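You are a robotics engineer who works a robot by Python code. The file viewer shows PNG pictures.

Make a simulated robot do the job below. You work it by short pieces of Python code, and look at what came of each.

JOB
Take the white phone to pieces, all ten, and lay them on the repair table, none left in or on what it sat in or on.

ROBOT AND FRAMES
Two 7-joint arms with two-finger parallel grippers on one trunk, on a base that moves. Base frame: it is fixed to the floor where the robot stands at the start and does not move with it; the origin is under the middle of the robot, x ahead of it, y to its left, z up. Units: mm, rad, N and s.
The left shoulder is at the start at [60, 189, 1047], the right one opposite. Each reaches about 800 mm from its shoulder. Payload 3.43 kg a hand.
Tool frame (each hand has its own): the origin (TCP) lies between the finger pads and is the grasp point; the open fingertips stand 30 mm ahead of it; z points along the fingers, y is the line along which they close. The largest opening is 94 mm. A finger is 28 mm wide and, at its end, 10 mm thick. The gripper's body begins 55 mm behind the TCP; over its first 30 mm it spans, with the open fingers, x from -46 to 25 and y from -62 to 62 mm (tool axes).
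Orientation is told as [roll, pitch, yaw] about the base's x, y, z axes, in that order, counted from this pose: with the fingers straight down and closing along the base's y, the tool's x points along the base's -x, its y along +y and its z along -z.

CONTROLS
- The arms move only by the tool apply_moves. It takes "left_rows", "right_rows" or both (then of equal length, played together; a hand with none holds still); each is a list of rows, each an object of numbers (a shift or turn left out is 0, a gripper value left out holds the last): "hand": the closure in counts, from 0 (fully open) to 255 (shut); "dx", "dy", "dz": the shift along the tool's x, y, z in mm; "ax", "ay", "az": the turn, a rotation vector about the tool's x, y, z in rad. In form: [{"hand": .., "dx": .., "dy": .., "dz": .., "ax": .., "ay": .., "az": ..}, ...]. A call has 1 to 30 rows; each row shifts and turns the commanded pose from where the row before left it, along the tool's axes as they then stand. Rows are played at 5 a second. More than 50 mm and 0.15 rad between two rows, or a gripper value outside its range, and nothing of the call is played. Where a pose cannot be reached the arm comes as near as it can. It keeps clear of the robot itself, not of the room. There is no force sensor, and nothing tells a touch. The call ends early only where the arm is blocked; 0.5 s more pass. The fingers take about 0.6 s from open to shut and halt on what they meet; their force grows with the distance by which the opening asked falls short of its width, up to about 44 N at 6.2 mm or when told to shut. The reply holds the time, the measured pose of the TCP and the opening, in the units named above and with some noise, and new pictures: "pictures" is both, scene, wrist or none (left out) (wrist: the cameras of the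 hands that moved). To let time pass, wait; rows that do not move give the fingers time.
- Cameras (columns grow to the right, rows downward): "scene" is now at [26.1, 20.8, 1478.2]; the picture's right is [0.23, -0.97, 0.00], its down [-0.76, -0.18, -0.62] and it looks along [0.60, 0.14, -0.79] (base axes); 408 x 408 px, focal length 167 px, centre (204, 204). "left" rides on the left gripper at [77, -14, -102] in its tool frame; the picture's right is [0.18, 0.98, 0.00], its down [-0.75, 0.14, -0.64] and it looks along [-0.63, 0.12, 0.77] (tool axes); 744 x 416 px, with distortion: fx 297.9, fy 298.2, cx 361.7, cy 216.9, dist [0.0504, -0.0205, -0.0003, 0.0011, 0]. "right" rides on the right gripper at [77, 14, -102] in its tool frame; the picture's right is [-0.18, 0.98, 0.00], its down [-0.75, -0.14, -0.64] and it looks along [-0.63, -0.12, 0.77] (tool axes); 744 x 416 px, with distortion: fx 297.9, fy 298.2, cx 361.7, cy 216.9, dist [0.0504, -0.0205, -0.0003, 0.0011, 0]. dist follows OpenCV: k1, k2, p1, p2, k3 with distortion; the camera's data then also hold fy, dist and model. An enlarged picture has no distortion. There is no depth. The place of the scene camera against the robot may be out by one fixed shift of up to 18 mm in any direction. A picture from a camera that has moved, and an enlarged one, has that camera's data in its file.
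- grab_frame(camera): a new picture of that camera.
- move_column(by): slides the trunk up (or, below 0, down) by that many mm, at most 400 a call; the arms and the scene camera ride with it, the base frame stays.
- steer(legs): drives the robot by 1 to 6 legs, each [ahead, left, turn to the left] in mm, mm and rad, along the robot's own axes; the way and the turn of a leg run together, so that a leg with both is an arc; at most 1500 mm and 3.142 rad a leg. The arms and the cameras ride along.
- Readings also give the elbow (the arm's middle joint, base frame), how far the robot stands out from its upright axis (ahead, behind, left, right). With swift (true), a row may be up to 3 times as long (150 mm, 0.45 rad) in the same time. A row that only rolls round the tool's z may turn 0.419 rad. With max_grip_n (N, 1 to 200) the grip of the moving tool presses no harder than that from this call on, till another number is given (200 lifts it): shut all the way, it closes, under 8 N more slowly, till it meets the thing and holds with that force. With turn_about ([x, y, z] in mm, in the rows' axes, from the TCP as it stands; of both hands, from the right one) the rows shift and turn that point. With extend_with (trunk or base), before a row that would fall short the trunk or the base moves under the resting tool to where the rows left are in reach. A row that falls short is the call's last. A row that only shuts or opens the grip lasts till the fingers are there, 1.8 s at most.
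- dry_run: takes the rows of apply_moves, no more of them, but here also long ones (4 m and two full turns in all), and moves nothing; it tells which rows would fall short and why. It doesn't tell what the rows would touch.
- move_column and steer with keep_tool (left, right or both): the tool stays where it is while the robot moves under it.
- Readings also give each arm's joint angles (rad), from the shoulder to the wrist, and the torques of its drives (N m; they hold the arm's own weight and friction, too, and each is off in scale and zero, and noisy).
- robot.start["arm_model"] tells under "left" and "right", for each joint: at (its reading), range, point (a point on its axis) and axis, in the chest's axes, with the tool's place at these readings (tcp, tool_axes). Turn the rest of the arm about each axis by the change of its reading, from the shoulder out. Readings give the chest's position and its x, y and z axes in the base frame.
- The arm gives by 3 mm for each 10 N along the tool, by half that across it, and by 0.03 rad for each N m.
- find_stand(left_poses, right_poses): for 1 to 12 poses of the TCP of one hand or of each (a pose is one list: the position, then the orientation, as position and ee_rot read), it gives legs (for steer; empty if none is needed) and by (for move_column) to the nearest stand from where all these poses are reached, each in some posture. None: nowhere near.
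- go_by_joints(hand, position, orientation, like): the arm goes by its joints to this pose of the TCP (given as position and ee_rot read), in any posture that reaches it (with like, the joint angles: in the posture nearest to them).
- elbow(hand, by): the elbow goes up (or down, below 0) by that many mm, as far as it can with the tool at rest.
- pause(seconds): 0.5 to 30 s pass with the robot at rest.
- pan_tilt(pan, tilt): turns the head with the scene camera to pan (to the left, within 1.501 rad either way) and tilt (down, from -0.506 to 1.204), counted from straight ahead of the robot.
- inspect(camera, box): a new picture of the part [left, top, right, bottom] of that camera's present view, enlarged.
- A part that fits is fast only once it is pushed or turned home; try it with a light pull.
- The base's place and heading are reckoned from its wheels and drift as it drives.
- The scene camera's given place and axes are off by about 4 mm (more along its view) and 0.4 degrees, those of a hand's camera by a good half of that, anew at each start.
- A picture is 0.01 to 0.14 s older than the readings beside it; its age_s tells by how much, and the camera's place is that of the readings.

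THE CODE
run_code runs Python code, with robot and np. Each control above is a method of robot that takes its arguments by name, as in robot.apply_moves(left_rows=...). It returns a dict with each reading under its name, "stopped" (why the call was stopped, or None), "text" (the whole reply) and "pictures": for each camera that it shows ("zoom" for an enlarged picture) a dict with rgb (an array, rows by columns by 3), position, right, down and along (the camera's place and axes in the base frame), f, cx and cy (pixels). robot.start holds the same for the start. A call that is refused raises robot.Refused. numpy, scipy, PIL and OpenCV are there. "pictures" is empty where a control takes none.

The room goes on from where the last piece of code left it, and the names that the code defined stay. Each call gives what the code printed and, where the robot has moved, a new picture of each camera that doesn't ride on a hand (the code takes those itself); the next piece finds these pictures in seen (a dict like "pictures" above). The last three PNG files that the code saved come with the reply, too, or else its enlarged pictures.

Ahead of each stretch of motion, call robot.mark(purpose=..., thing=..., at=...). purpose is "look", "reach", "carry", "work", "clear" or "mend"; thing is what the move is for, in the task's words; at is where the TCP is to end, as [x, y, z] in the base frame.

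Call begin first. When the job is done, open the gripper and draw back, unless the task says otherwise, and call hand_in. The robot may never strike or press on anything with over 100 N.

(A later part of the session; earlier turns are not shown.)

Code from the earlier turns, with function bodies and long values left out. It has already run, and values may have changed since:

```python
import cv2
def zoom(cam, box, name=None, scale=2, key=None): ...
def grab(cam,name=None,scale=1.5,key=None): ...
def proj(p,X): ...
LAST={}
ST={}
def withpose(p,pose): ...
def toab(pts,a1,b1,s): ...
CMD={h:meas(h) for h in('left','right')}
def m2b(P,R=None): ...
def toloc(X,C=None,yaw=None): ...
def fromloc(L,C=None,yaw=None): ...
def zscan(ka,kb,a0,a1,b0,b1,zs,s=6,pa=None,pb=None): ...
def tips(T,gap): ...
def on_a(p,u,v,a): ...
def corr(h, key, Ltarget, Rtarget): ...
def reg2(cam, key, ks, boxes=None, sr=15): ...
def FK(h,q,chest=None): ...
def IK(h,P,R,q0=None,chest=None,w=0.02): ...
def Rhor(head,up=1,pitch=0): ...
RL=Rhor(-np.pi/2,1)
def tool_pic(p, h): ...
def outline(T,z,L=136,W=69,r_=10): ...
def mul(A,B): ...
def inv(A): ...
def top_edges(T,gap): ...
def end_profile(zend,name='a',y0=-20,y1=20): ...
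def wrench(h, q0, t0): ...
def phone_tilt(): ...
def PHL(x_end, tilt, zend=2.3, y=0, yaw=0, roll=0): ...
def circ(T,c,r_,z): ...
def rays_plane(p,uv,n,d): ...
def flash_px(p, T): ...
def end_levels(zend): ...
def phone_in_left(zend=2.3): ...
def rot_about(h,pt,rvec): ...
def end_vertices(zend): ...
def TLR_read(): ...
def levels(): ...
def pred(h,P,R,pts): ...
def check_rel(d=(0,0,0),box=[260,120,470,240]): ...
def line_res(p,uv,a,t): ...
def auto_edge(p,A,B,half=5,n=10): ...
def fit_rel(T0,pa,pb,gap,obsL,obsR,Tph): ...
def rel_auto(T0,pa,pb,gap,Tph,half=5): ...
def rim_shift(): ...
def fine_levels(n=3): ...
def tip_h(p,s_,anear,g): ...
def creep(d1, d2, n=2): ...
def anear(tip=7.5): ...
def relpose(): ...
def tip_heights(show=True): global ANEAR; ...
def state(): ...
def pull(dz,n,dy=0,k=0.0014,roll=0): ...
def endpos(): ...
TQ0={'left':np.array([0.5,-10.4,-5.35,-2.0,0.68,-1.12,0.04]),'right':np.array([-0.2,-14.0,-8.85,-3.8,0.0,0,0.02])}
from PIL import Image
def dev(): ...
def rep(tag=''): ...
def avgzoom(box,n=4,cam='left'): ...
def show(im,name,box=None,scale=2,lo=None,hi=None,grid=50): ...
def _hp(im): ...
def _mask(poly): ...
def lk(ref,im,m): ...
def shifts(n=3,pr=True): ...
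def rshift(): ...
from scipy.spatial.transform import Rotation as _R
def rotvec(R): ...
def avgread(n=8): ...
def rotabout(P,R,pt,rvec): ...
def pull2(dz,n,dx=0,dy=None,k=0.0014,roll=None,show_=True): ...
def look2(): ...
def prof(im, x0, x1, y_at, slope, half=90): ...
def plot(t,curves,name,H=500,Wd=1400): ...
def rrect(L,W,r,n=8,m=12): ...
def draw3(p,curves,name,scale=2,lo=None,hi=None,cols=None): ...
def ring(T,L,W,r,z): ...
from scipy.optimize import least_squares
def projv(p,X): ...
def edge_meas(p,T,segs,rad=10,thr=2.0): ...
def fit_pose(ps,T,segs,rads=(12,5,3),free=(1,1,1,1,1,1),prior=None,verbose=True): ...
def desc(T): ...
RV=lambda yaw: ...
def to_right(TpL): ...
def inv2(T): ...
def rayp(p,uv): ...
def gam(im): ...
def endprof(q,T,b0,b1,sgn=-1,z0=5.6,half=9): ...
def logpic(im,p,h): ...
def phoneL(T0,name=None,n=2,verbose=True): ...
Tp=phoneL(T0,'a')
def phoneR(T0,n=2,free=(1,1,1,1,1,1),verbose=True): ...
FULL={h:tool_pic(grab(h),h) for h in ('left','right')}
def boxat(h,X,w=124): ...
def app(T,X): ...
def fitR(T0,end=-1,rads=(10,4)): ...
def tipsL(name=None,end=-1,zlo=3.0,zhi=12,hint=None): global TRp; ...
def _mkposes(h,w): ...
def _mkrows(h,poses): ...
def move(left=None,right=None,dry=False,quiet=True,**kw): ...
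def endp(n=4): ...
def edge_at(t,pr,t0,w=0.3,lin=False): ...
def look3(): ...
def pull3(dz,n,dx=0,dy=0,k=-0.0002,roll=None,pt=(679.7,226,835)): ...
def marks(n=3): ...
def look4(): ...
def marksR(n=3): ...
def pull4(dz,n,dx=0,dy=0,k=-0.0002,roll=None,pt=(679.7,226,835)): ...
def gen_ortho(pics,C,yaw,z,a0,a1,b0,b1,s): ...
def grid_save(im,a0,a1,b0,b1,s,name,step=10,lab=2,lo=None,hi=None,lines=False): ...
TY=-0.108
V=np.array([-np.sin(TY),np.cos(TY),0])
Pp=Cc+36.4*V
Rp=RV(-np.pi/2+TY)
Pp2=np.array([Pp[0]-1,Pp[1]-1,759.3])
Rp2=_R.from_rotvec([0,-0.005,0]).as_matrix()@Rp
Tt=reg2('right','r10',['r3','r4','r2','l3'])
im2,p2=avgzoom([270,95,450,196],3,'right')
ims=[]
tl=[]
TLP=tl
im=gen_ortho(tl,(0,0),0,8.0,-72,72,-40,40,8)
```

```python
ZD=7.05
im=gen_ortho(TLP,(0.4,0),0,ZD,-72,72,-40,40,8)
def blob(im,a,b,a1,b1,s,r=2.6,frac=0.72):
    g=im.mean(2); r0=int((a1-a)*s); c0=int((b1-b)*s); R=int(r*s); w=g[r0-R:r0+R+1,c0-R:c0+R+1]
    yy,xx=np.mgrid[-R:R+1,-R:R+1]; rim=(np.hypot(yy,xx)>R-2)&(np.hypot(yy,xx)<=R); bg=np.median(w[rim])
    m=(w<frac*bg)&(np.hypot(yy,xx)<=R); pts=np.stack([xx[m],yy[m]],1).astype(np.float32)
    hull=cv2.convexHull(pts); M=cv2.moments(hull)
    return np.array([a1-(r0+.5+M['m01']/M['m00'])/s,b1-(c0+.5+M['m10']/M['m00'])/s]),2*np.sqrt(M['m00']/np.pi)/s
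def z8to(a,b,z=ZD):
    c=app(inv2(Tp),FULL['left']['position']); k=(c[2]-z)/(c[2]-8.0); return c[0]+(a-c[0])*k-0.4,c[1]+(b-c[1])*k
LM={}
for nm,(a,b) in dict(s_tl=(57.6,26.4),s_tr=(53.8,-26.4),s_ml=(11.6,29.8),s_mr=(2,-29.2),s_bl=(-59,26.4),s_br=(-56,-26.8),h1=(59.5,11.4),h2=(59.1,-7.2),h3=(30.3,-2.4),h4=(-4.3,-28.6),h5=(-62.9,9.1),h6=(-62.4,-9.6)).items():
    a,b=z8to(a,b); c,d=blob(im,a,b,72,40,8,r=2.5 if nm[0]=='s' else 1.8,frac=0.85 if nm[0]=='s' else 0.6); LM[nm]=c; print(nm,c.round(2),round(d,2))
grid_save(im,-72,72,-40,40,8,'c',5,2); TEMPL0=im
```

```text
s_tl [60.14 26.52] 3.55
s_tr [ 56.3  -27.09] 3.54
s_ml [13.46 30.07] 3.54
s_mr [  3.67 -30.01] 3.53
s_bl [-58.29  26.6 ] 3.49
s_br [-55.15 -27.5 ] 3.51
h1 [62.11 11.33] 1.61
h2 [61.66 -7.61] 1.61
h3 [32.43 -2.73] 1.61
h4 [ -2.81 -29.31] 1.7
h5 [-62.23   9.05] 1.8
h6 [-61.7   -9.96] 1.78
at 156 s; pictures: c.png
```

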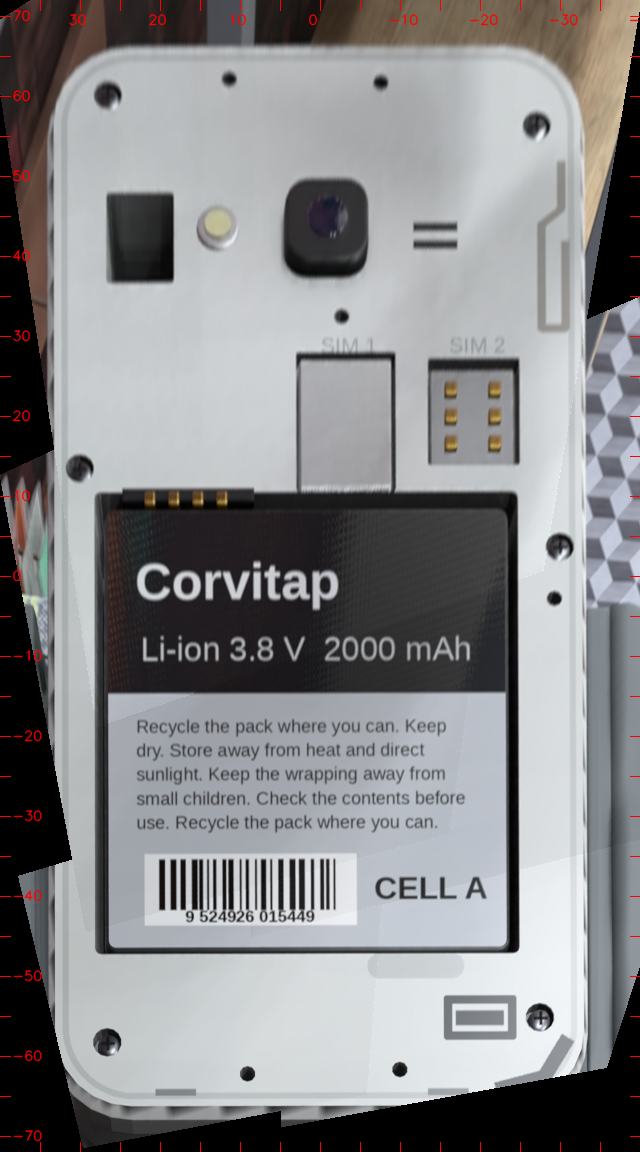

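```python
def pic_in(q,T):
    I=inv2(T); q2=dict(q); q2['position']=app(I,q['position'])
    for k in ('right','down','along'): q2[k]=I[1]@np.array(q[k])
    return q2
def inview(h,X,m=8):
    d=np.asarray(X)-FULL[h]['position']
    if d@FULL[h]['along']<20: return False
    uv=proj(FULL[h],X)[:2]; return m<uv[0]<744-m and m<uv[1]<416-m
def lm_obs(h,T,names=None,n=1,R=3.2,dbg=None):
    obs=[]; vis=[]
    for nm in (names or LM):
        X=np.r_[LM[nm],ZD]
        if not inview(h,app(T,X)): continue
        im,p=avgzoom(boxat(h,app(T,X),w=100),n,h); q=tool_pic(p,h); q['rgb']=im
        o=gen_ortho([pic_in(q,T)],LM[nm],0,ZD,-R-2,R+2,-R-2,R+2,12); g=o.mean(2); bg=np.percentile(g,75)
        m=(g<(0.8 if nm[0]=='s' else 0.6)*bg).astype(np.uint8); m=cv2.morphologyEx(m,cv2.MORPH_CLOSE,np.ones((9,9),np.uint8))
        cs,_=cv2.findContours(m,cv2.RETR_EXTERNAL,cv2.CHAIN_APPROX_NONE); best=None; d0=3.53 if nm[0]=='s' else 1.65
        for c in cs:
            hl=cv2.convexHull(c); M=cv2.moments(hl)
            if M['m00']<20: continue
            d=2*np.sqrt(M['m00']/np.pi)/12+0.08; (_,_),(w1,w2),_=cv2.minAreaRect(hl)
            off=np.array([R+2-(M['m01']/M['m00']+.5)/12,R+2-(M['m10']/M['m00']+.5)/12])
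            if abs(d-d0)<0.35 and max(w1,w2)<1.3*min(w1,w2) and np.linalg.norm(off)<R and (best is None or np.linalg.norm(off)<np.linalg.norm(best)): best=off
        vis.append(np.clip(o,0,255).astype(np.uint8))
        if best is not None: obs.append((nm,X,q,projv(q,app(T,X+np.r_[best,0]))))
    if dbg and vis: Image.fromarray(np.hstack(vis)).save(dbg+'.png')
    return obs
def pnp(obs,T0,prior=(0.01,0.01,0.01,0.05,0.05,0.01),verbose=True):
    def mk(v): return (T0[0]+T0[1]@v[:3],T0[1]@_R.from_rotvec(v[3:]/50).as_matrix())
    def res(v):
        T=mk(v); return np.concatenate([(projv(q,app(T,X))-uv)*1800/q['f'] for nm,X,q,uv in obs]+[v*np.array(prior)])
    s=least_squares(res,np.zeros(6),loss='soft_l1',f_scale=1.0); r=res(s.x)[:-6].reshape(-1,2)
    if verbose: print('pnp',{o[0]:round(float(np.linalg.norm(k)),1) for o,k in zip(obs,r)})
    return mk(s.x)
T0=(np.array([49.5,0,68.5]),np.array([[-1,0,0],[0,1,0],[0,0,-1.]]))
ob=lm_obs('right',T0,dbg='a'); TRp=pnp(ob,T0); ob=lm_obs('right',TRp,n=2); TRp=pnp(ob,TRp); print(TRp)
```

```text
pnp {'s_tl': 0.7, 's_tr': 0.4, 's_ml': 0.6, 's_mr': 0.4, 'h1': 0.3, 'h2': 0.7, 'h3': 0.6, 'h4': 0.6}
pnp {'s_tl': 0.7, 's_tr': 0.6, 's_ml': 0.7, 's_mr': 0.4, 'h1': 0.3, 'h2': 0.6, 'h3': 0.7, 'h4': 0.7}
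(array([49.916, -0.549, 69.447]), array([[-1.   , -0.007,  0.02 ],
       [-0.007,  1.   ,  0.006],
       [-0.02 ,  0.005, -1.   ]]))
at 156 s; pictures: a.png
```

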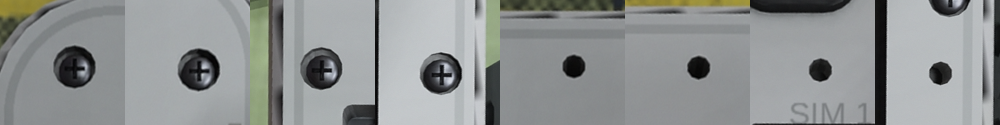

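```python
Pr,Rr=rotabout(*CMD['right'],CMD['right'][0]+np.array([0,0,-30]),[-0.015,0.004,-0.007])
Pr=Pr+np.array([-0.5,0.3,-35.7])
move(right=[dict(p=Pr+[0,0,6],R=Rr,n=2),dict(p=Pr,n=1)])
T0=(np.array([49.3,0,33.3]),np.array([[-1,0,0],[0,1,0],[0,0,-1.]]))
ob=lm_obs('right',T0); TRp=pnp(ob,T0); print(TRp, 'tips z',app(inv2(TRp),[0,0,30]))
```

```text
pnp {'s_tl': 0.8, 's_tr': 0.8, 's_ml': 1.0, 's_mr': 0.5, 'h1': 0.2, 'h2': 0.5, 'h3': 0.7, 'h4': 0.8}
(array([48.545,  0.142, 33.484]), array([[-1.   , -0.007,  0.005],
       [-0.007,  1.   , -0.003],
       [-0.005, -0.003, -1.   ]])) tips z [48.562  0.209  3.246]
at 157 s; pictures: scene, 1186_zoom.png, 1187_zoom.png, 1188_zoom.png
```

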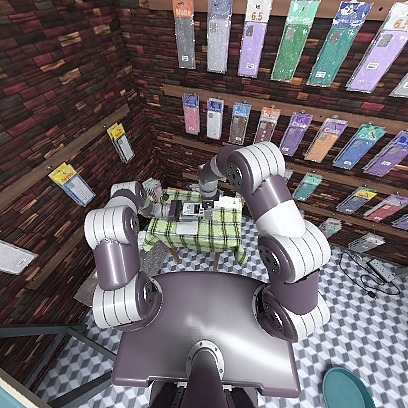

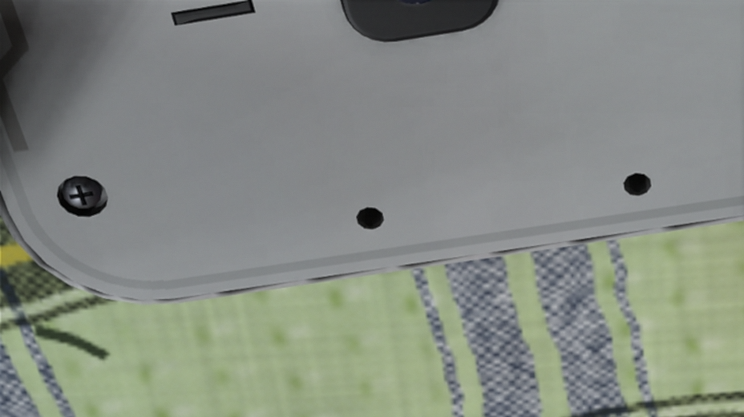

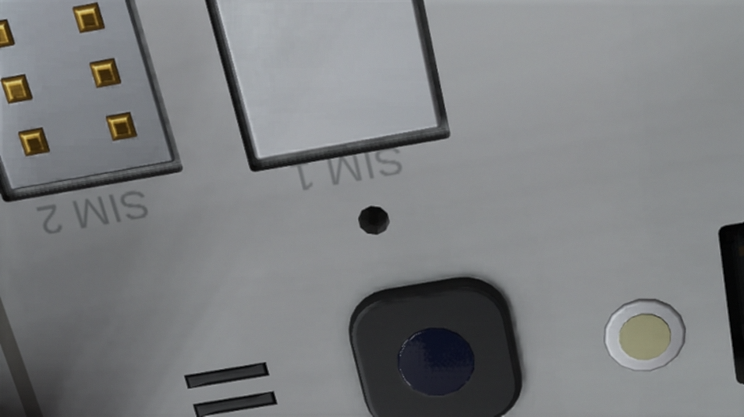

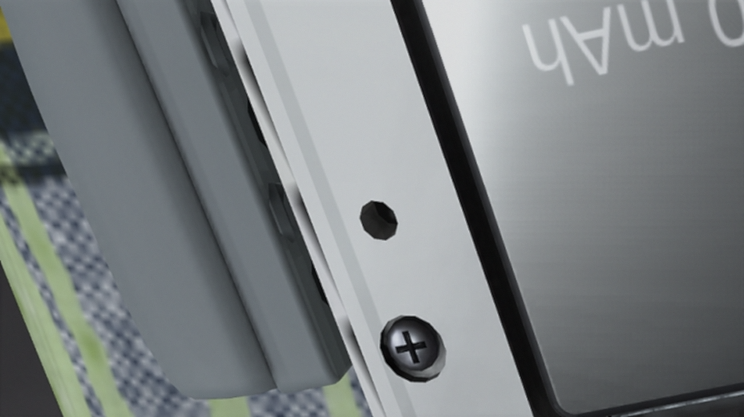

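```python
robot.mark(purpose='carry',thing='white phone',at=[662.8,7.8,762])
move(right=[dict(d=[0,0,0],n=1,gap=0)],max_grip_n=38); print(LAST['right_finger_gap'])
assert 67.5<LAST['right_finger_gap']<69.5
move(left=[dict(d=[0,0,0],n=1,gap=84)])
Cw=np.array([668,56,0.]); Pw=Cw-48.5*V; Rw=RV(-np.pi/2+TY)
move(right=[dict(d=[0,-25,6],n=2),dict(p=[668,50,850],R=Rw,step=30),dict(p=[Pw[0],Pw[1],810],step=30),dict(p=[Pw[0],Pw[1],772],step=20)])
print(LAST['right_finger_gap'],LAST['left_finger_gap'],dev())
ob=lm_obs('right',TRp); TRp=pnp(ob,TRp); print(TRp)
Tt=reg2('right','r11',['r3','r4','r2','l3']); print(Tt)
print([app(Tt,app(TRp,[a,b,0])).round(2) for a in (60,-60) for b in (30,-30)])
grab('right','a',2); grab('left','b',2); Image.open('a.png').save('c.png');
```

```text
68.4
68.3 84.2 {'left': array([ 0.7 , -0.36, -0.78]), 'right': array([1.33, 1.02, 1.1 ])}
pnp {'s_tl': 0.6, 's_ml': 0.7, 's_mr': 0.1, 'h1': 0.3, 'h2': 0.8, 'h3': 2.9, 'h4': 0.4}
(array([48.038, -0.19 , 34.074]), array([[-1.   , -0.006,  0.01 ],
       [-0.007,  1.   , -0.004],
       [-0.01 , -0.004, -1.   ]]))
r11 n 16 med 0.027 d [1.8822, 1.3596, -0.4856, 0.0003, -0.0009, -0.0002]
(array([664.361,   9.834, 771.809]), array([[ 0.103,  0.995, -0.005],
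       [ 0.995, -0.103, -0.002],
       [-0.002, -0.005, -1.   ]]))
[array([692.21,  -5.34, 738.33]), array([632.57,   1.24, 738.39]), array([705.35, 113.93, 736.89]), array([645.71, 120.5 , 736.95])]
at 161 s; pictures: scene, a.png, b.png, c.png
```

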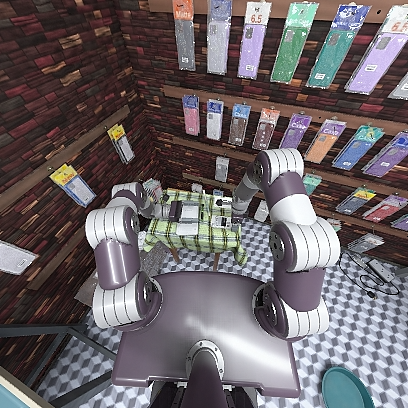

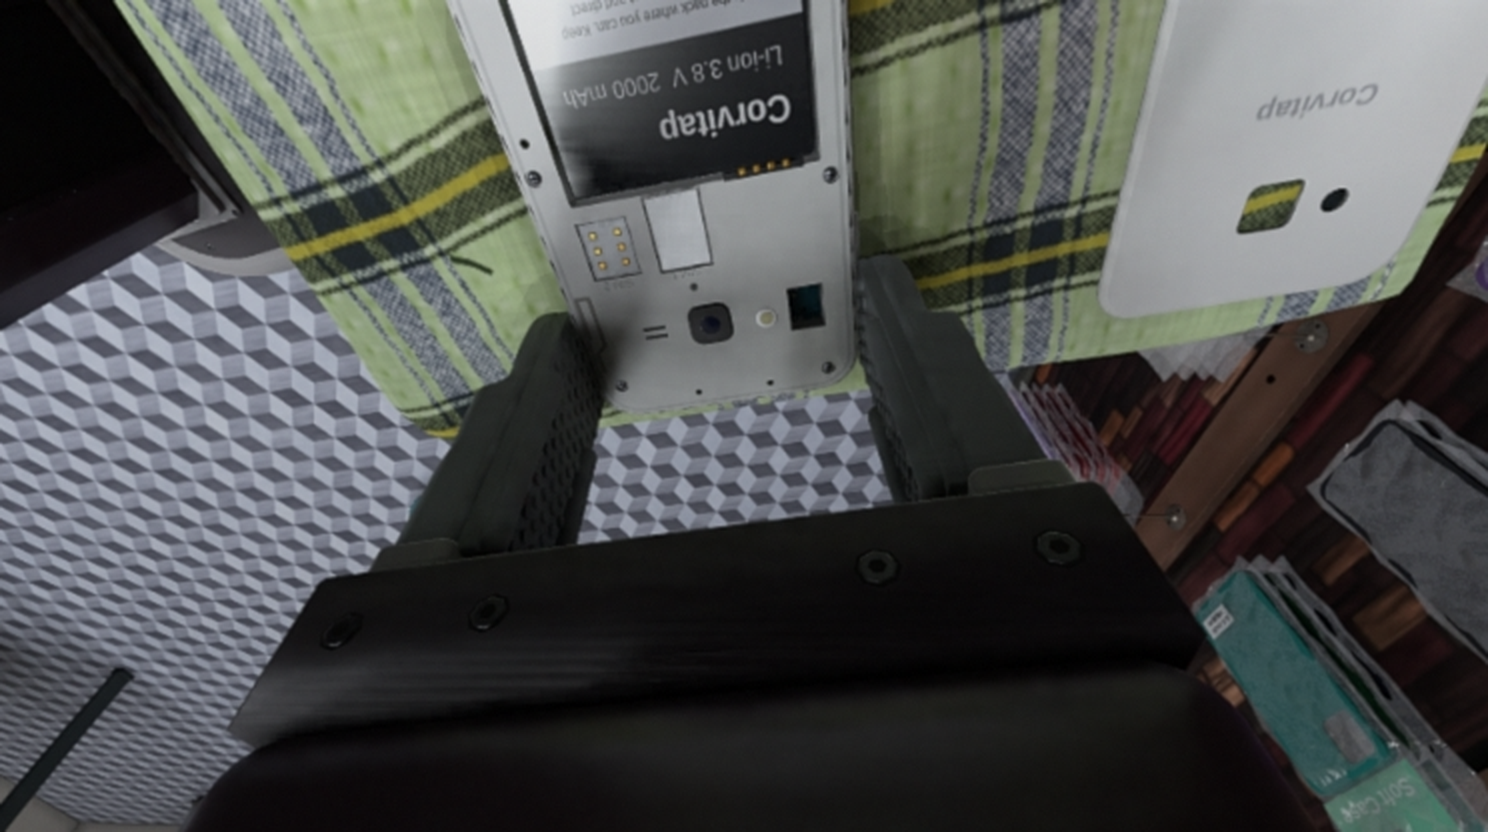

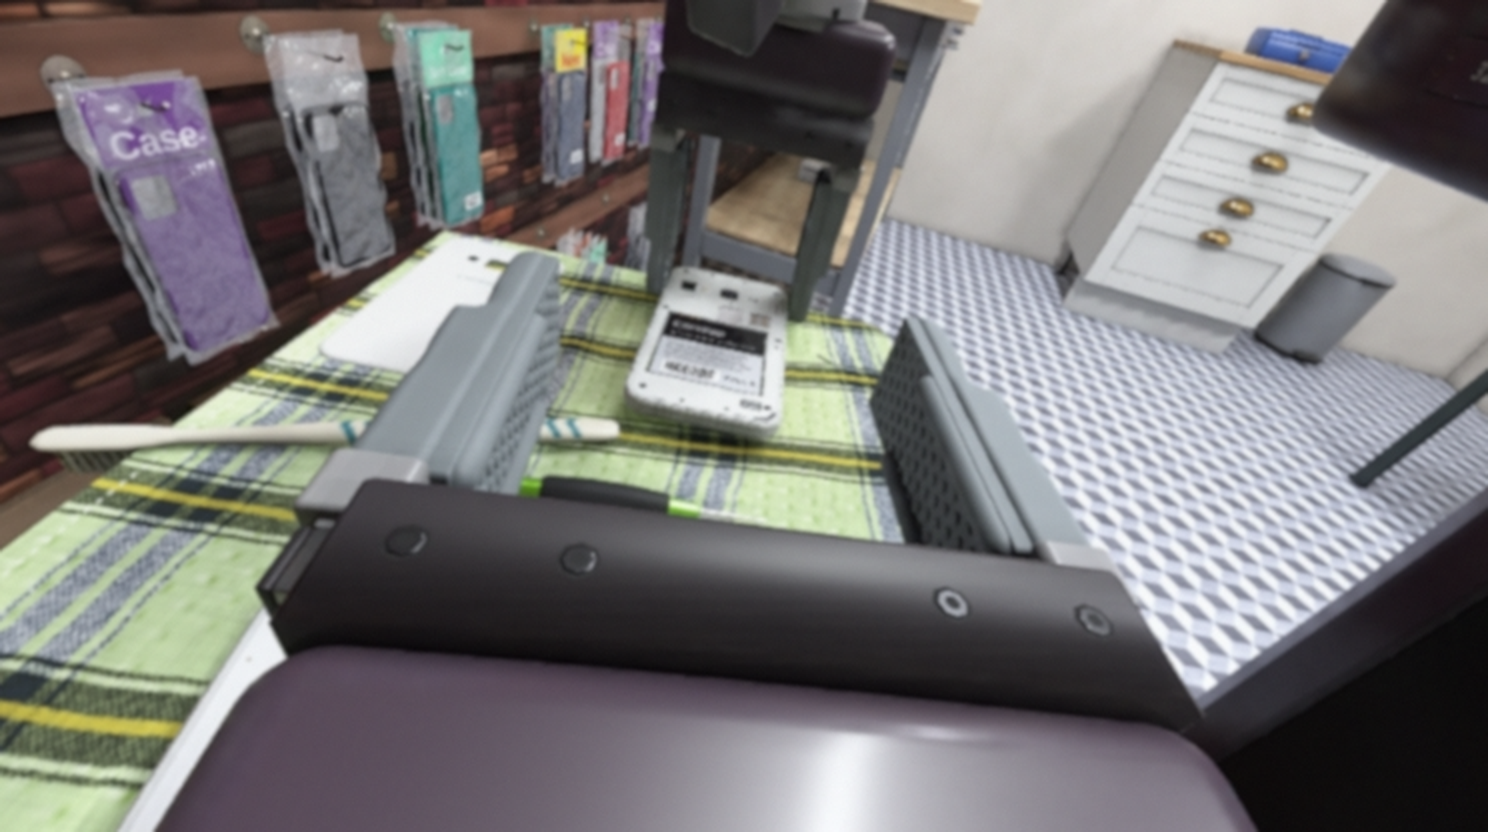

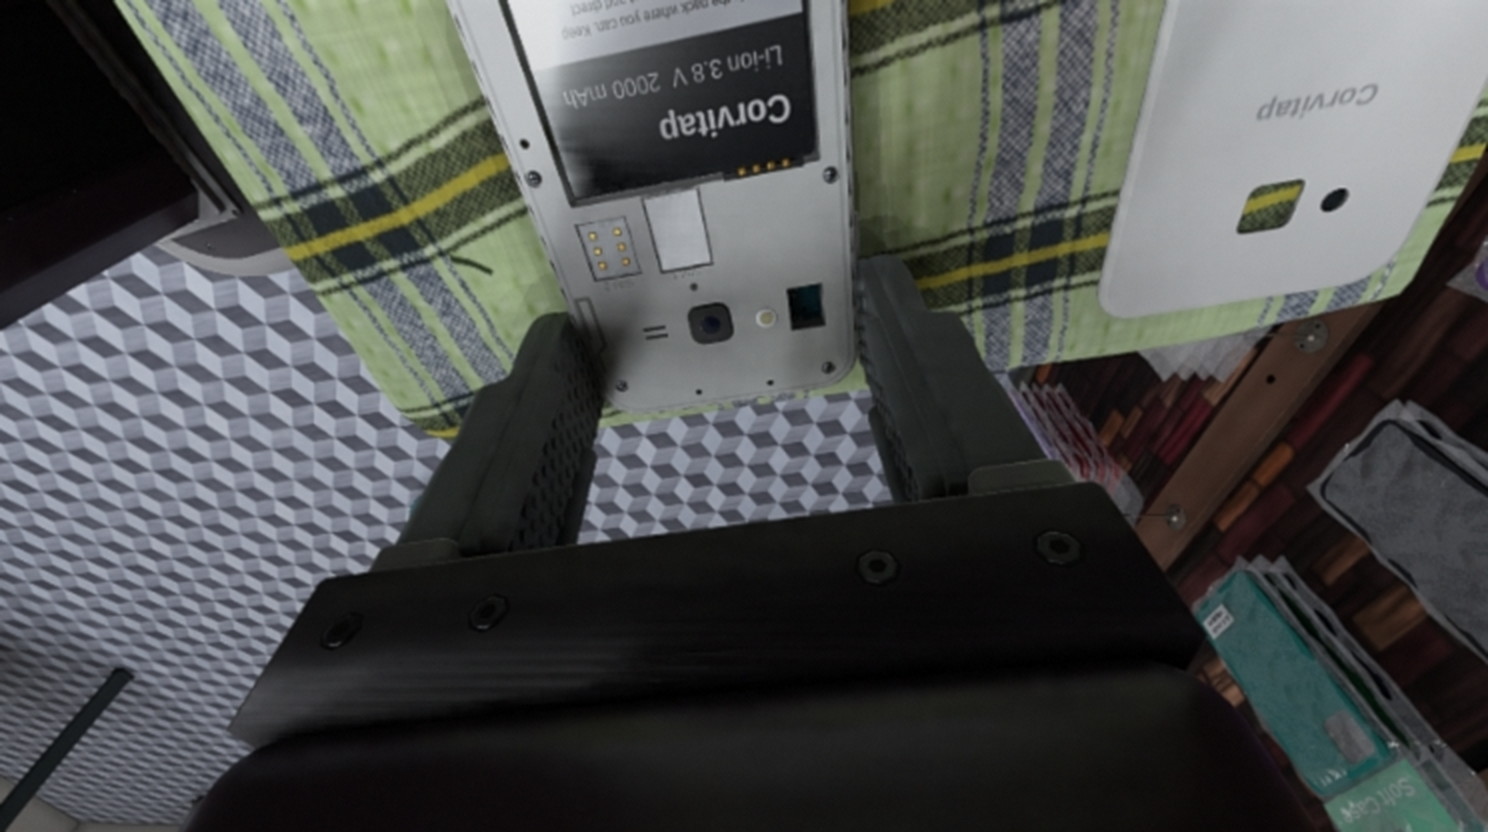

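```python
for h in TQ0: TQ0[h]=np.array(LAST[h+'_joint torques'],float)
Pr,Rr=rotabout(*CMD['right'],CMD['right'][0]+np.array([0,0,-33]),[0.012,-0.001,0])
Pr=Pr+np.array([-8,0,-9.9])
move(right=[dict(p=Pr+[0,0,4],R=Rr,n=1),dict(p=Pr,n=2)])
print(dev(),wrench('right',None,TQ0['right']))
ob=lm_obs('right',TRp); TRp=pnp(ob,TRp)
Tt=reg2('right','r12',['r3','r4','r2','l3','r9','r10']); print(Tt[0])
print([app(Tt,app(TRp,[a,b,0])).round(2) for a in (60,-60) for b in (30,-30)])
zoom('left',[290,120,430,225],'a',scale=2);
```

```text
{'left': array([ 0.6 , -0.26, -0.68]), 'right': array([0.96, 0.21, 0.9 ])} [-0.617  1.213 -3.88  -0.375 -0.146 -0.016]
pnp {'s_tl': 0.7, 's_ml': 0.7, 's_mr': 0.1, 'h1': 0.2, 'h2': 0.9, 'h3': 2.7, 'h4': 0.5}
r12 n 39 med 0.057 d [1.707, 1.3805, 1.2773, 0.0005, -0.0008, 0.0029]
[656.791   8.969 763.927]
[array([684.78,  -5.72, 730.32]), array([625.13,   0.78, 730.28]), array([697.77, 113.58, 730.51]), array([638.13, 120.08, 730.46])]
at 162 s; pictures: scene, a.png
```

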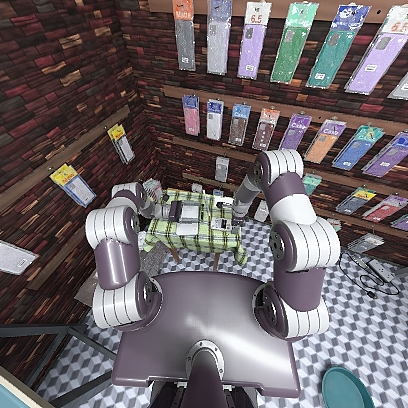

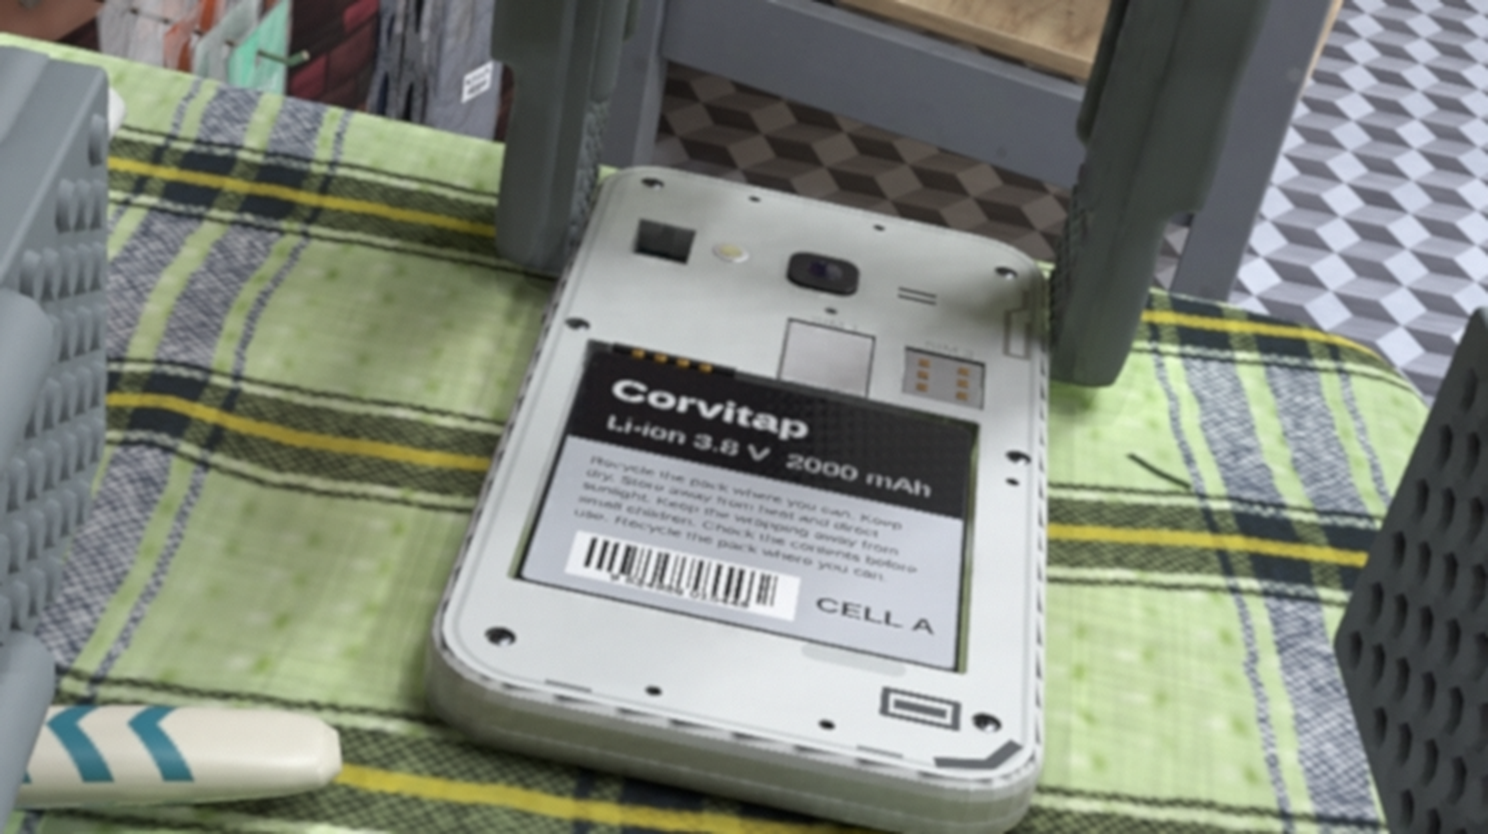

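```python
robot.mark(purpose='clear',thing='white phone',at=[660,20,860])
move(right=[dict(d=[0,0,1.2],n=1,gap=82),dict(d=[0,0,0],n=2),dict(d=[0,0,30],n=1),dict(p=[665,40,870],step=35)],max_grip_n=200)
out=[]
for k in ('r2','l2','r3','l3'):
    ps=[withpose(t,ST[k]['pose']) for t in ST[k]['tiles']]
    im=gen_ortho(ps,(0,0),0,737.5,640,800,150,195,7); grid_save(im,640,800,150,195,7,'c',5,2); out.append(np.array(Image.open('c.png')))
Image.fromarray(np.hstack(out)).save('a.png')
grab('right','b',2); 
zoom('scene',[190,195,230,235],'c',scale=2);
```

```text
at 164 s; pictures: scene, a.png, b.png, c.png
```

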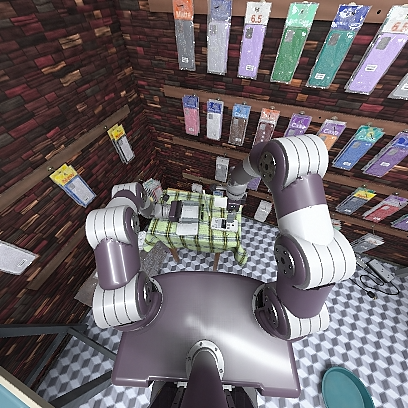

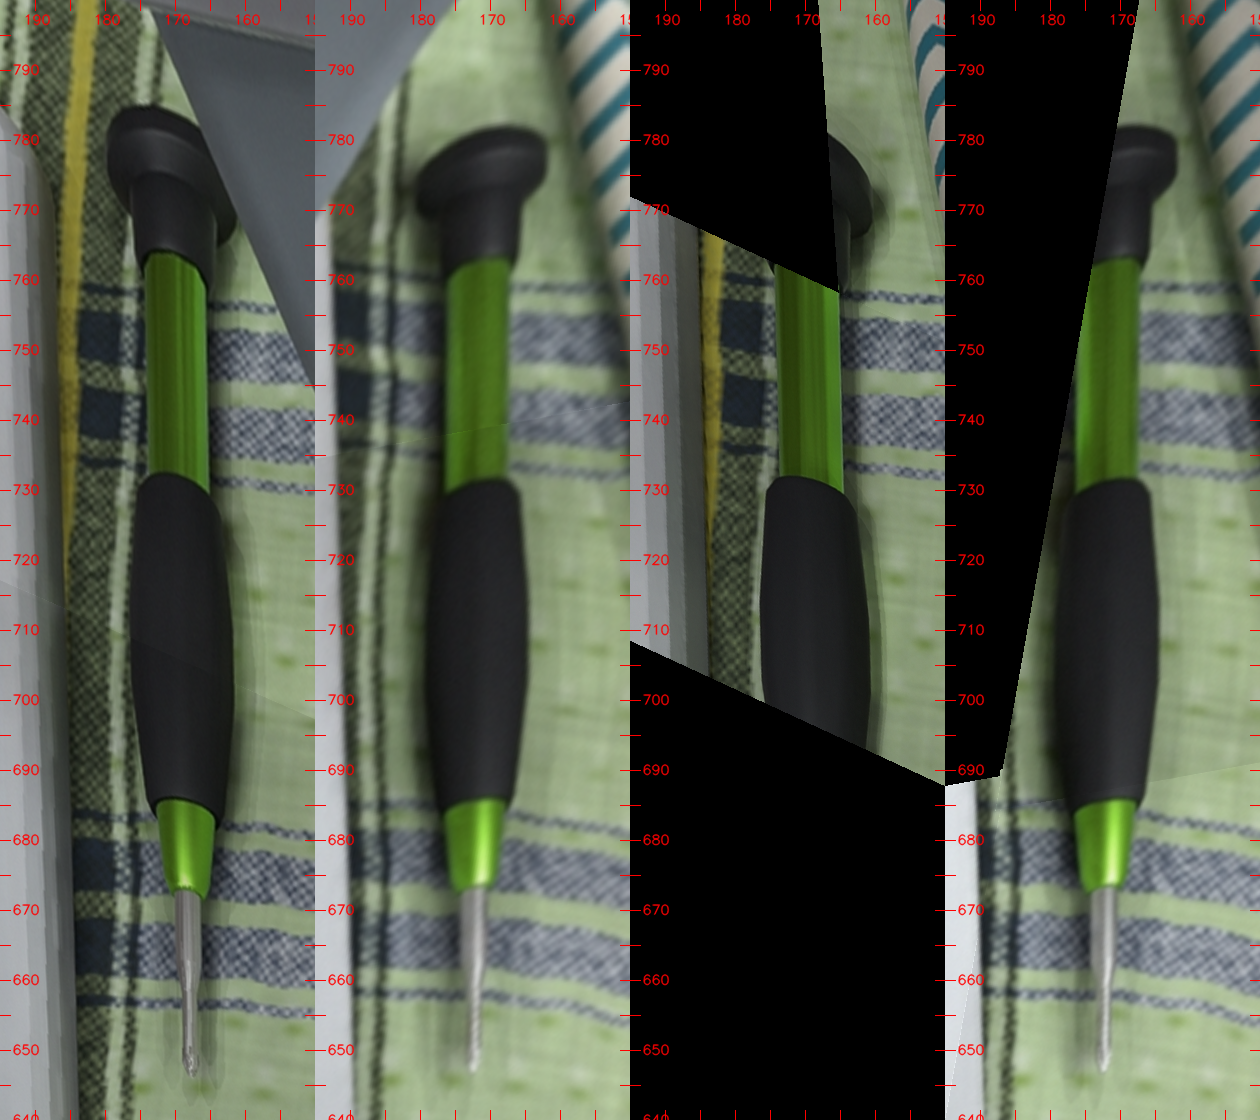

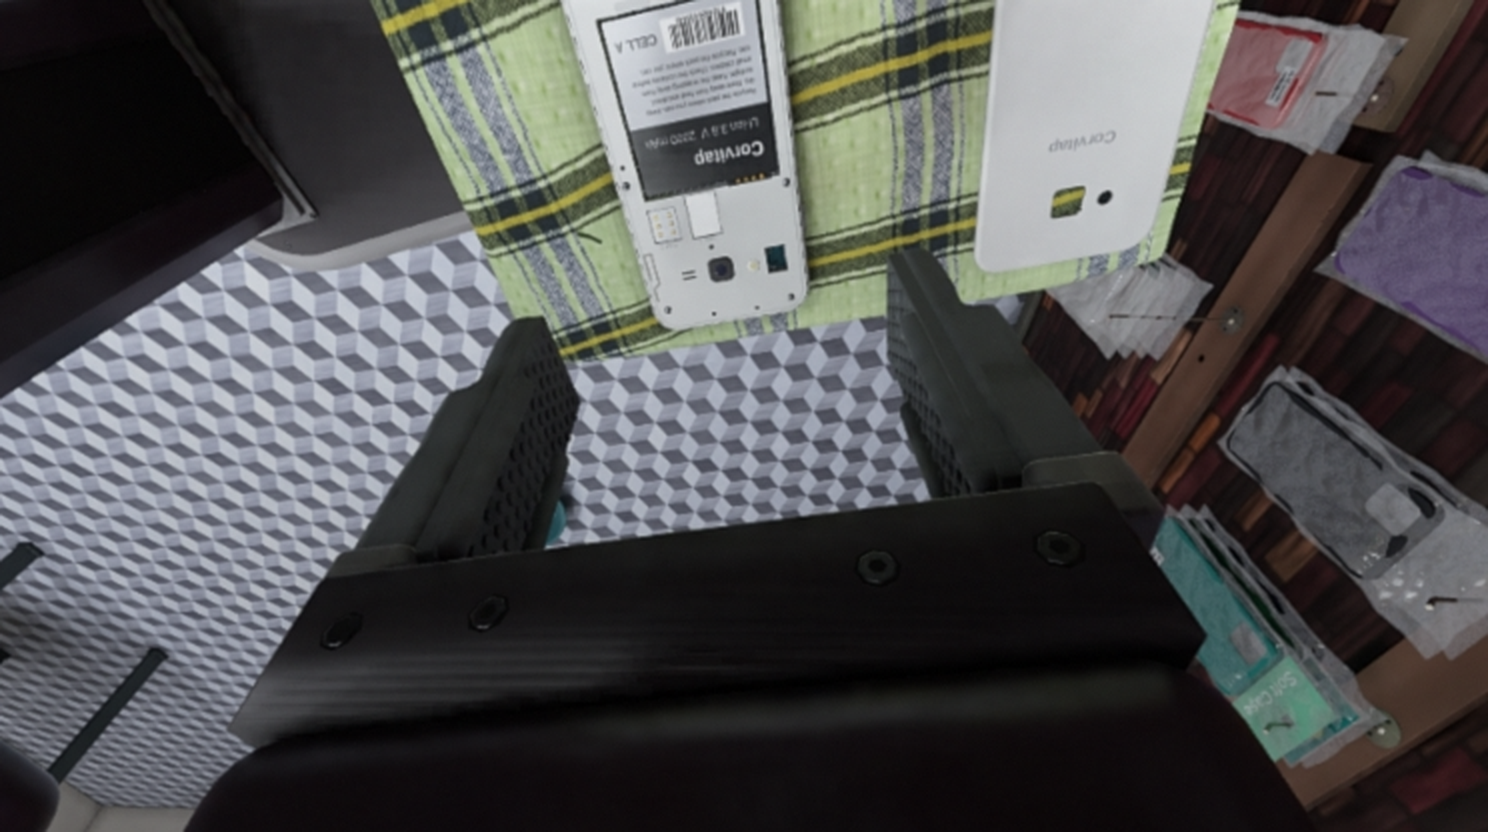

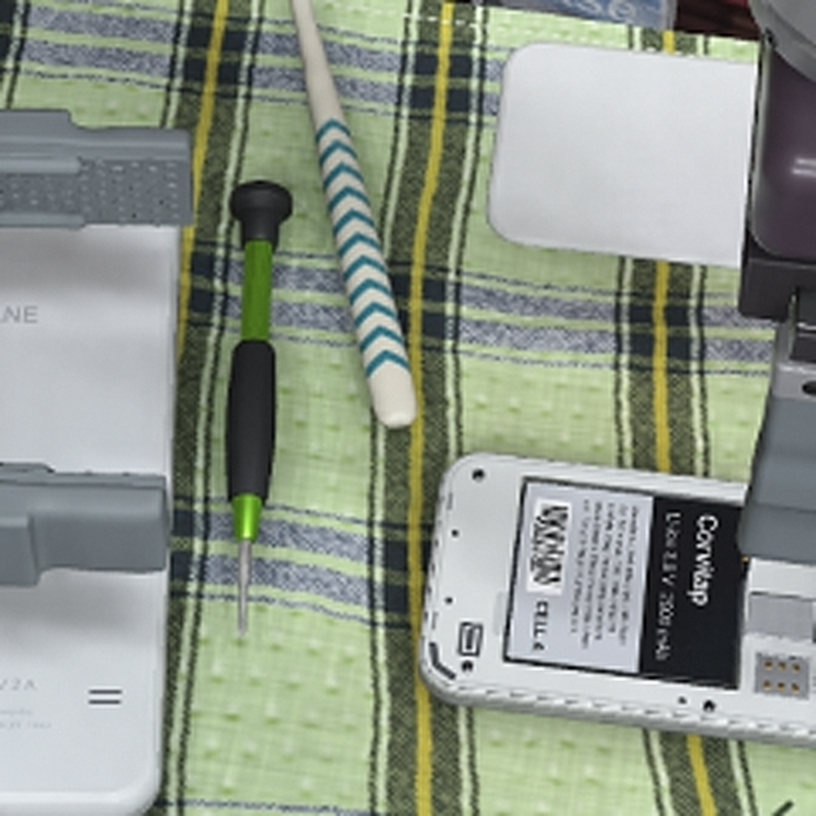

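```python
print(CMD['left'][0],CMD['right'][0],LAST["left joints allow a turn about the tool's z of"])
Rpk=RV(np.pi)
Rmid=_R.from_rotvec(0.5*rotvec(Rpk@RL.T)).as_matrix()@RL
wl_=[dict(p=[672,205,835],R=Rmid,gap=10),dict(p=[659,170,800],R=Rpk)]
wr_=[dict(p=[650,-30,930],step=25)]
r=move(left=wl_+[dict(p=[659,169,761])],right=wr_,dry=True)
print(np.linalg.norm(rotvec(Rpk@RL.T)))
q=IK('left',np.array([659,169,761.]),Rpk); print(q)
```

```text
[679.    214.863 818.276] [665.  40. 870.] [0.175, -5.934]
left hand would fall short: row 16 (row 16: joint 5 at its end (1 is at the shoulder); short by 6.0 mm and 0.122 rad; another posture of the arm reaches the last pose; with extend_with the robot looks for a place from which the rows are in reach)
2.0943951023931953
(array([-0.396,  0.661,  0.545,  1.534, -0.002,  0.4  , -2.739]), 1.0109908478702774e-05)
at 164 s; pictures: scene
```

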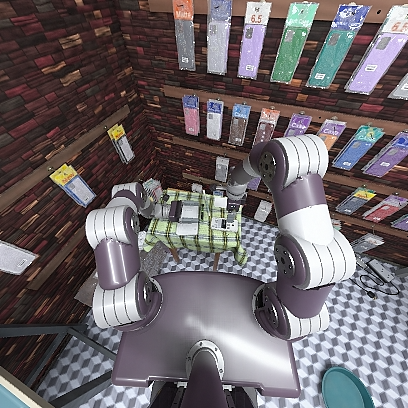

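```python
AMl=robot.start['arm_model']['left']; print(np.array(AMl['range'])); print(np.array(robot.start['arm_model']['right']['range']))
ql=np.array(LAST['left_joint angles']); print(ql,LAST['left_elbow'])
for nm,R_t in (('yaw pi',Rpk),('yaw 0',RV(0))):
    for q0 in (ql,np.array([0.1,0.8,0.8,1.4,-2.3,-0.7,-1.0]),np.array([-0.3,0.66,0.3,1.5,0,0.4,0.3])):
        print(nm,IK('left',np.array([659,170,761.]),R_t,q0=q0))
for nm,R_t in (('cam up',RL),('cam down',Rhor(-np.pi/2,-1))):
    for q0 in (ql,np.array([0.25,1.0,0.8,1.0,1.34,1.65,0.3])):
        print(nm,IK('left',np.array([670,190,830.]),R_t,q0=q0))
```

```text
[[-2.251  2.251]
 [-0.314  2.705]
 [-0.454  1.658]
 [ 0.035  2.566]
 [-2.862  2.862]
 [-2.007  0.96 ]
 [-3.002  3.002]]
[[-2.251  2.251]
 [-0.314  2.705]
 [-0.454  1.658]
 [ 0.035  2.566]
 [-2.862  2.862]
 [-2.007  0.96 ]
 [-3.002  3.002]]
[ 0.248  1.016  0.803  1.012 -1.803 -1.653 -2.84 ] [566.5, 389.5, 1064.5]
yaw pi (array([-0.394,  0.661,  0.546,  1.535, -0.002,  0.399, -2.741]), 1.0101188220605531e-05)
yaw pi (array([-0.356,  1.042, -0.215,  2.035, -2.852, -0.255,  0.082]), 16.314832935288994)
yaw pi (array([-0.394,  1.001, -0.121,  1.945, -0.002,  0.316, -2.741]), 2.2740646108097853e-05)
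yaw 0 (array([-0.371,  1.04 , -0.215,  2.042, -2.852, -0.241, -2.992]), 20.294671701346644)
yaw 0 (array([-0.371,  1.04 , -0.215,  2.042, -2.852, -0.241, -2.992]), 20.29467169433528)
yaw 0 (array([-0.394,  0.724,  0.42 ,  1.622, -0.002,  0.374,  0.4  ]), 8.576956324647412e-07)
cam up (array([ 0.193,  0.928,  0.848,  1.091, -1.752, -1.621, -2.873]), 5.783403155290768e-07)
cam up (array([ 0.068,  1.057, -0.215,  2.155,  1.525,  0.95 ,  0.138]), 126.4598617004546)
cam down (array([ 0.193,  1.088,  0.492,  1.379, -1.756, -1.605,  0.178]), 8.002446279659155e-06)
cam down (array([ 0.067,  1.057, -0.215,  2.151,  1.52 ,  0.95 , -2.992]), 126.47365279197017)
at 164 s; pictures: none, as the robot has not moved
```

```python
Rpk=_R.from_rotvec([-0.17,0,0]).as_matrix()@RV(np.pi); zt=Rpk[:,2]; print(zt)
Rmid=_R.from_rotvec(0.5*rotvec(Rpk@RL.T)).as_matrix()@RL
Gp=np.array([659,169.7,734.0])      # point on the shaft
Pg=Gp-27.0*zt
wl_=[dict(p=[672,205,835],R=Rmid,gap=9),dict(p=Pg-35*zt,R=Rpk)]
wr_=[dict(p=[650,-30,930],step=25)]
r=move(left=wl_+[dict(p=Pg)],right=wr_,dry=True)
if 'every row' in r['text']:
    robot.mark(purpose='reach',thing='screwdriver',at=list(Pg))
    move(left=wl_,right=wr_); print(dev(),LAST['left_finger_gap'],LAST['left_joint angles'])
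    Tl=reg2('left','l5',['r3','r4','r2','l3','l2']); print(Tl,CMD['left'][0])
    grab('left','a',2)
```

```text
[ 0.    -0.169 -0.986]
every row is in reach
{'left': array([ 0.9 , -0.99, -0.21]), 'right': array([ 1.3, -0.5,  1.8])} 9.2 [-0.286, 0.834, -0.035, 1.997, -2.635, -0.337, -0.19]
l5 n 133 med 0.072 d [3.0526, 0.0808, 0.5379, -0.001, 0.0, -0.0005]
(array([660.675, 180.412, 794.465]), array([[ 1.   , -0.001, -0.004],
       [-0.002, -0.986, -0.166],
       [-0.003,  0.166, -0.986]])) [659.    180.189 795.106]
at 168 s; pictures: scene, a.png
```

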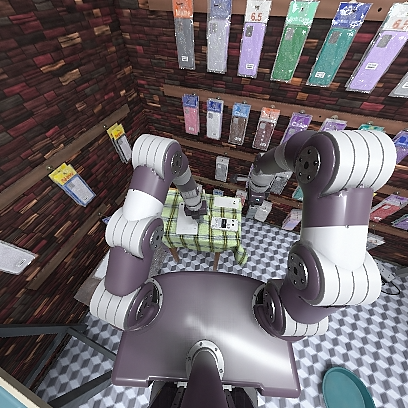

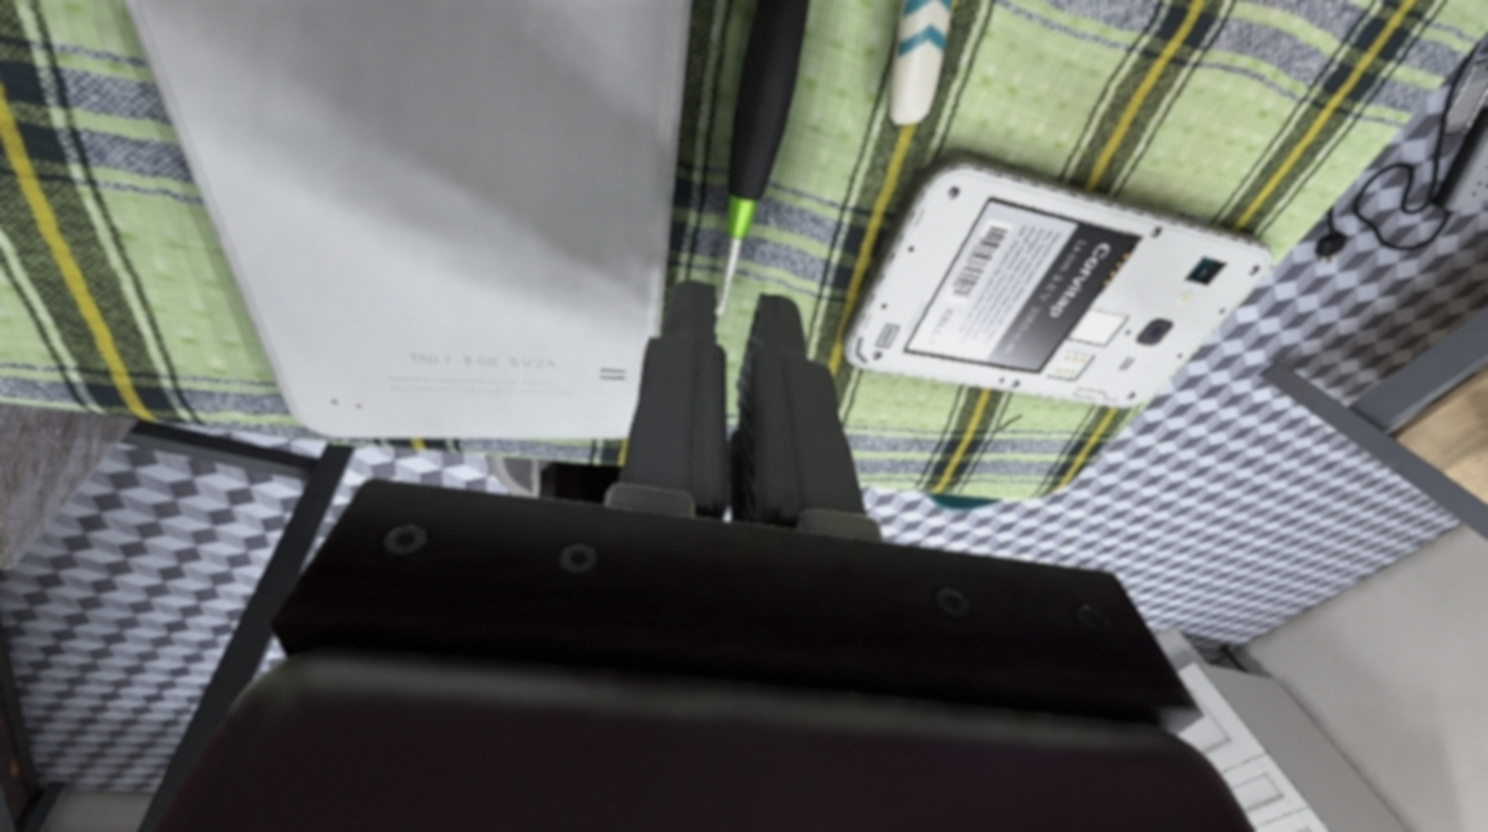

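```python
def map_pic(h,Ttool,box,n=2):
    im,p=avgzoom(box,n,h); q=tool_pic(p,h); q['rgb']=im; return pic_in(q,inv2(Ttool))
qd=map_pic('left',Tl,[290,60,460,156]); qd2=map_pic('left',Tl,[290,110,460,206])
ps=[withpose(t,ST['r2']['pose']) for t in ST['r2']['tiles']]
out=[]
for z in (733,734,735):
    for pp in ([qd,qd2],ps):
        im=gen_ortho(pp,(0,0),0,z,640,700,160,195,7); grid_save(im,640,700,160,195,7,'c',2.5,2); out.append(np.array(Image.open('c.png')))
Image.fromarray(np.hstack(out)).save('a.png')
PHM=(np.array([661.4,57.2,729.5]),RV(0)@np.diag([-1,1,-1.])@np.eye(3)); 
def flat(c,yaw): 
    return (np.array(c,float),_R.from_rotvec([0,0,yaw]).as_matrix())
PHM=flat([661.4,57.2,729.5],-np.pi/2+TY)
def mul2(A,B): return (A[0]+A[1]@B[0],A[1]@B[1])
T0=mul2(inv2(Tl),PHM); ob=lm_obs('left',T0,n=2,dbg='b'); T1=pnp(ob,T0); PHM=mul2(Tl,T1); print(PHM)
```

```text
pnp {'s_tl': 0.3, 's_tr': 0.4, 's_ml': 0.4, 's_mr': 0.1, 's_bl': 0.2, 's_br': 0.3, 'h1': 0.3, 'h2': 0.0, 'h3': 0.2, 'h4': 0.2, 'h5': 0.1, 'h6': 0.3}
(array([661.758,  56.462, 729.319]), array([[-0.101,  0.995, -0.001],
       [-0.995, -0.101,  0.004],
       [ 0.004,  0.001,  1.   ]]))
at 168 s; pictures: c.png, a.png, b.png
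```

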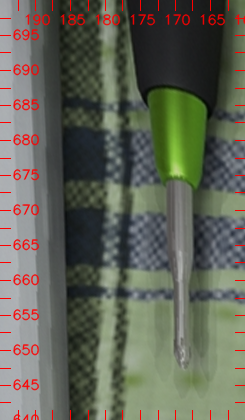

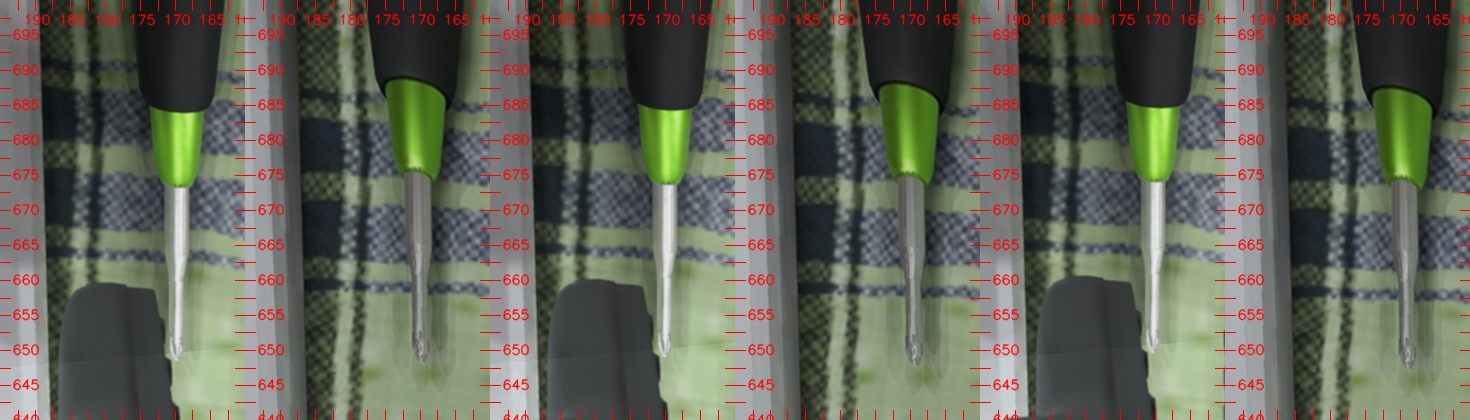

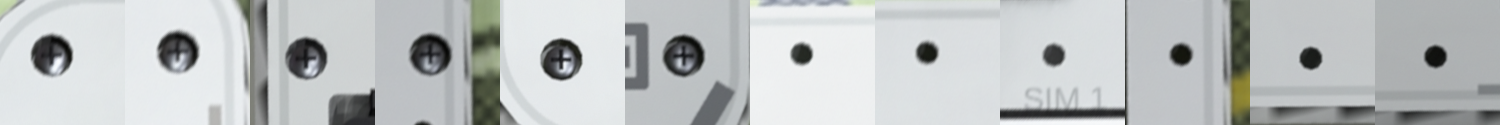

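```python
for h in TQ0: TQ0[h]=np.array(LAST[h+'_joint torques'],float)
off=Tl[0]-CMD['left'][0]
Pg=np.array([659.2,169.6,733.6])-27.4*zt-off
move(left=[dict(p=Pg-8*zt,n=2),dict(p=Pg,n=2)])
print(dev(),wrench('left',None,TQ0['left']))
Tl2=reg2('left','l6',['r3','r4','r2','l3','l5']); print(Tl2[0],app(inv2(Tl2),[[648.3,169.9,733],[674,169.9,733.8]]))
zoom('left',[300,90,440,200],'a',scale=2);
```

```text
{'left': array([-0.72,  0.39,  2.05]), 'right': array([ 0.8, -0.2,  2.1])} [ 1.046 -0.272 -6.703  0.047  0.275 -0.104]
l6 n 238 med 0.065 d [3.3911, 0.4186, -0.1278, -0.0007, 0.0007, -0.0022]
[659.478 175.107 763.031] [[-11.135   0.177  30.495]
 [ 14.564   0.291  29.67 ]]
at 169 s; pictures: scene, a.png
```

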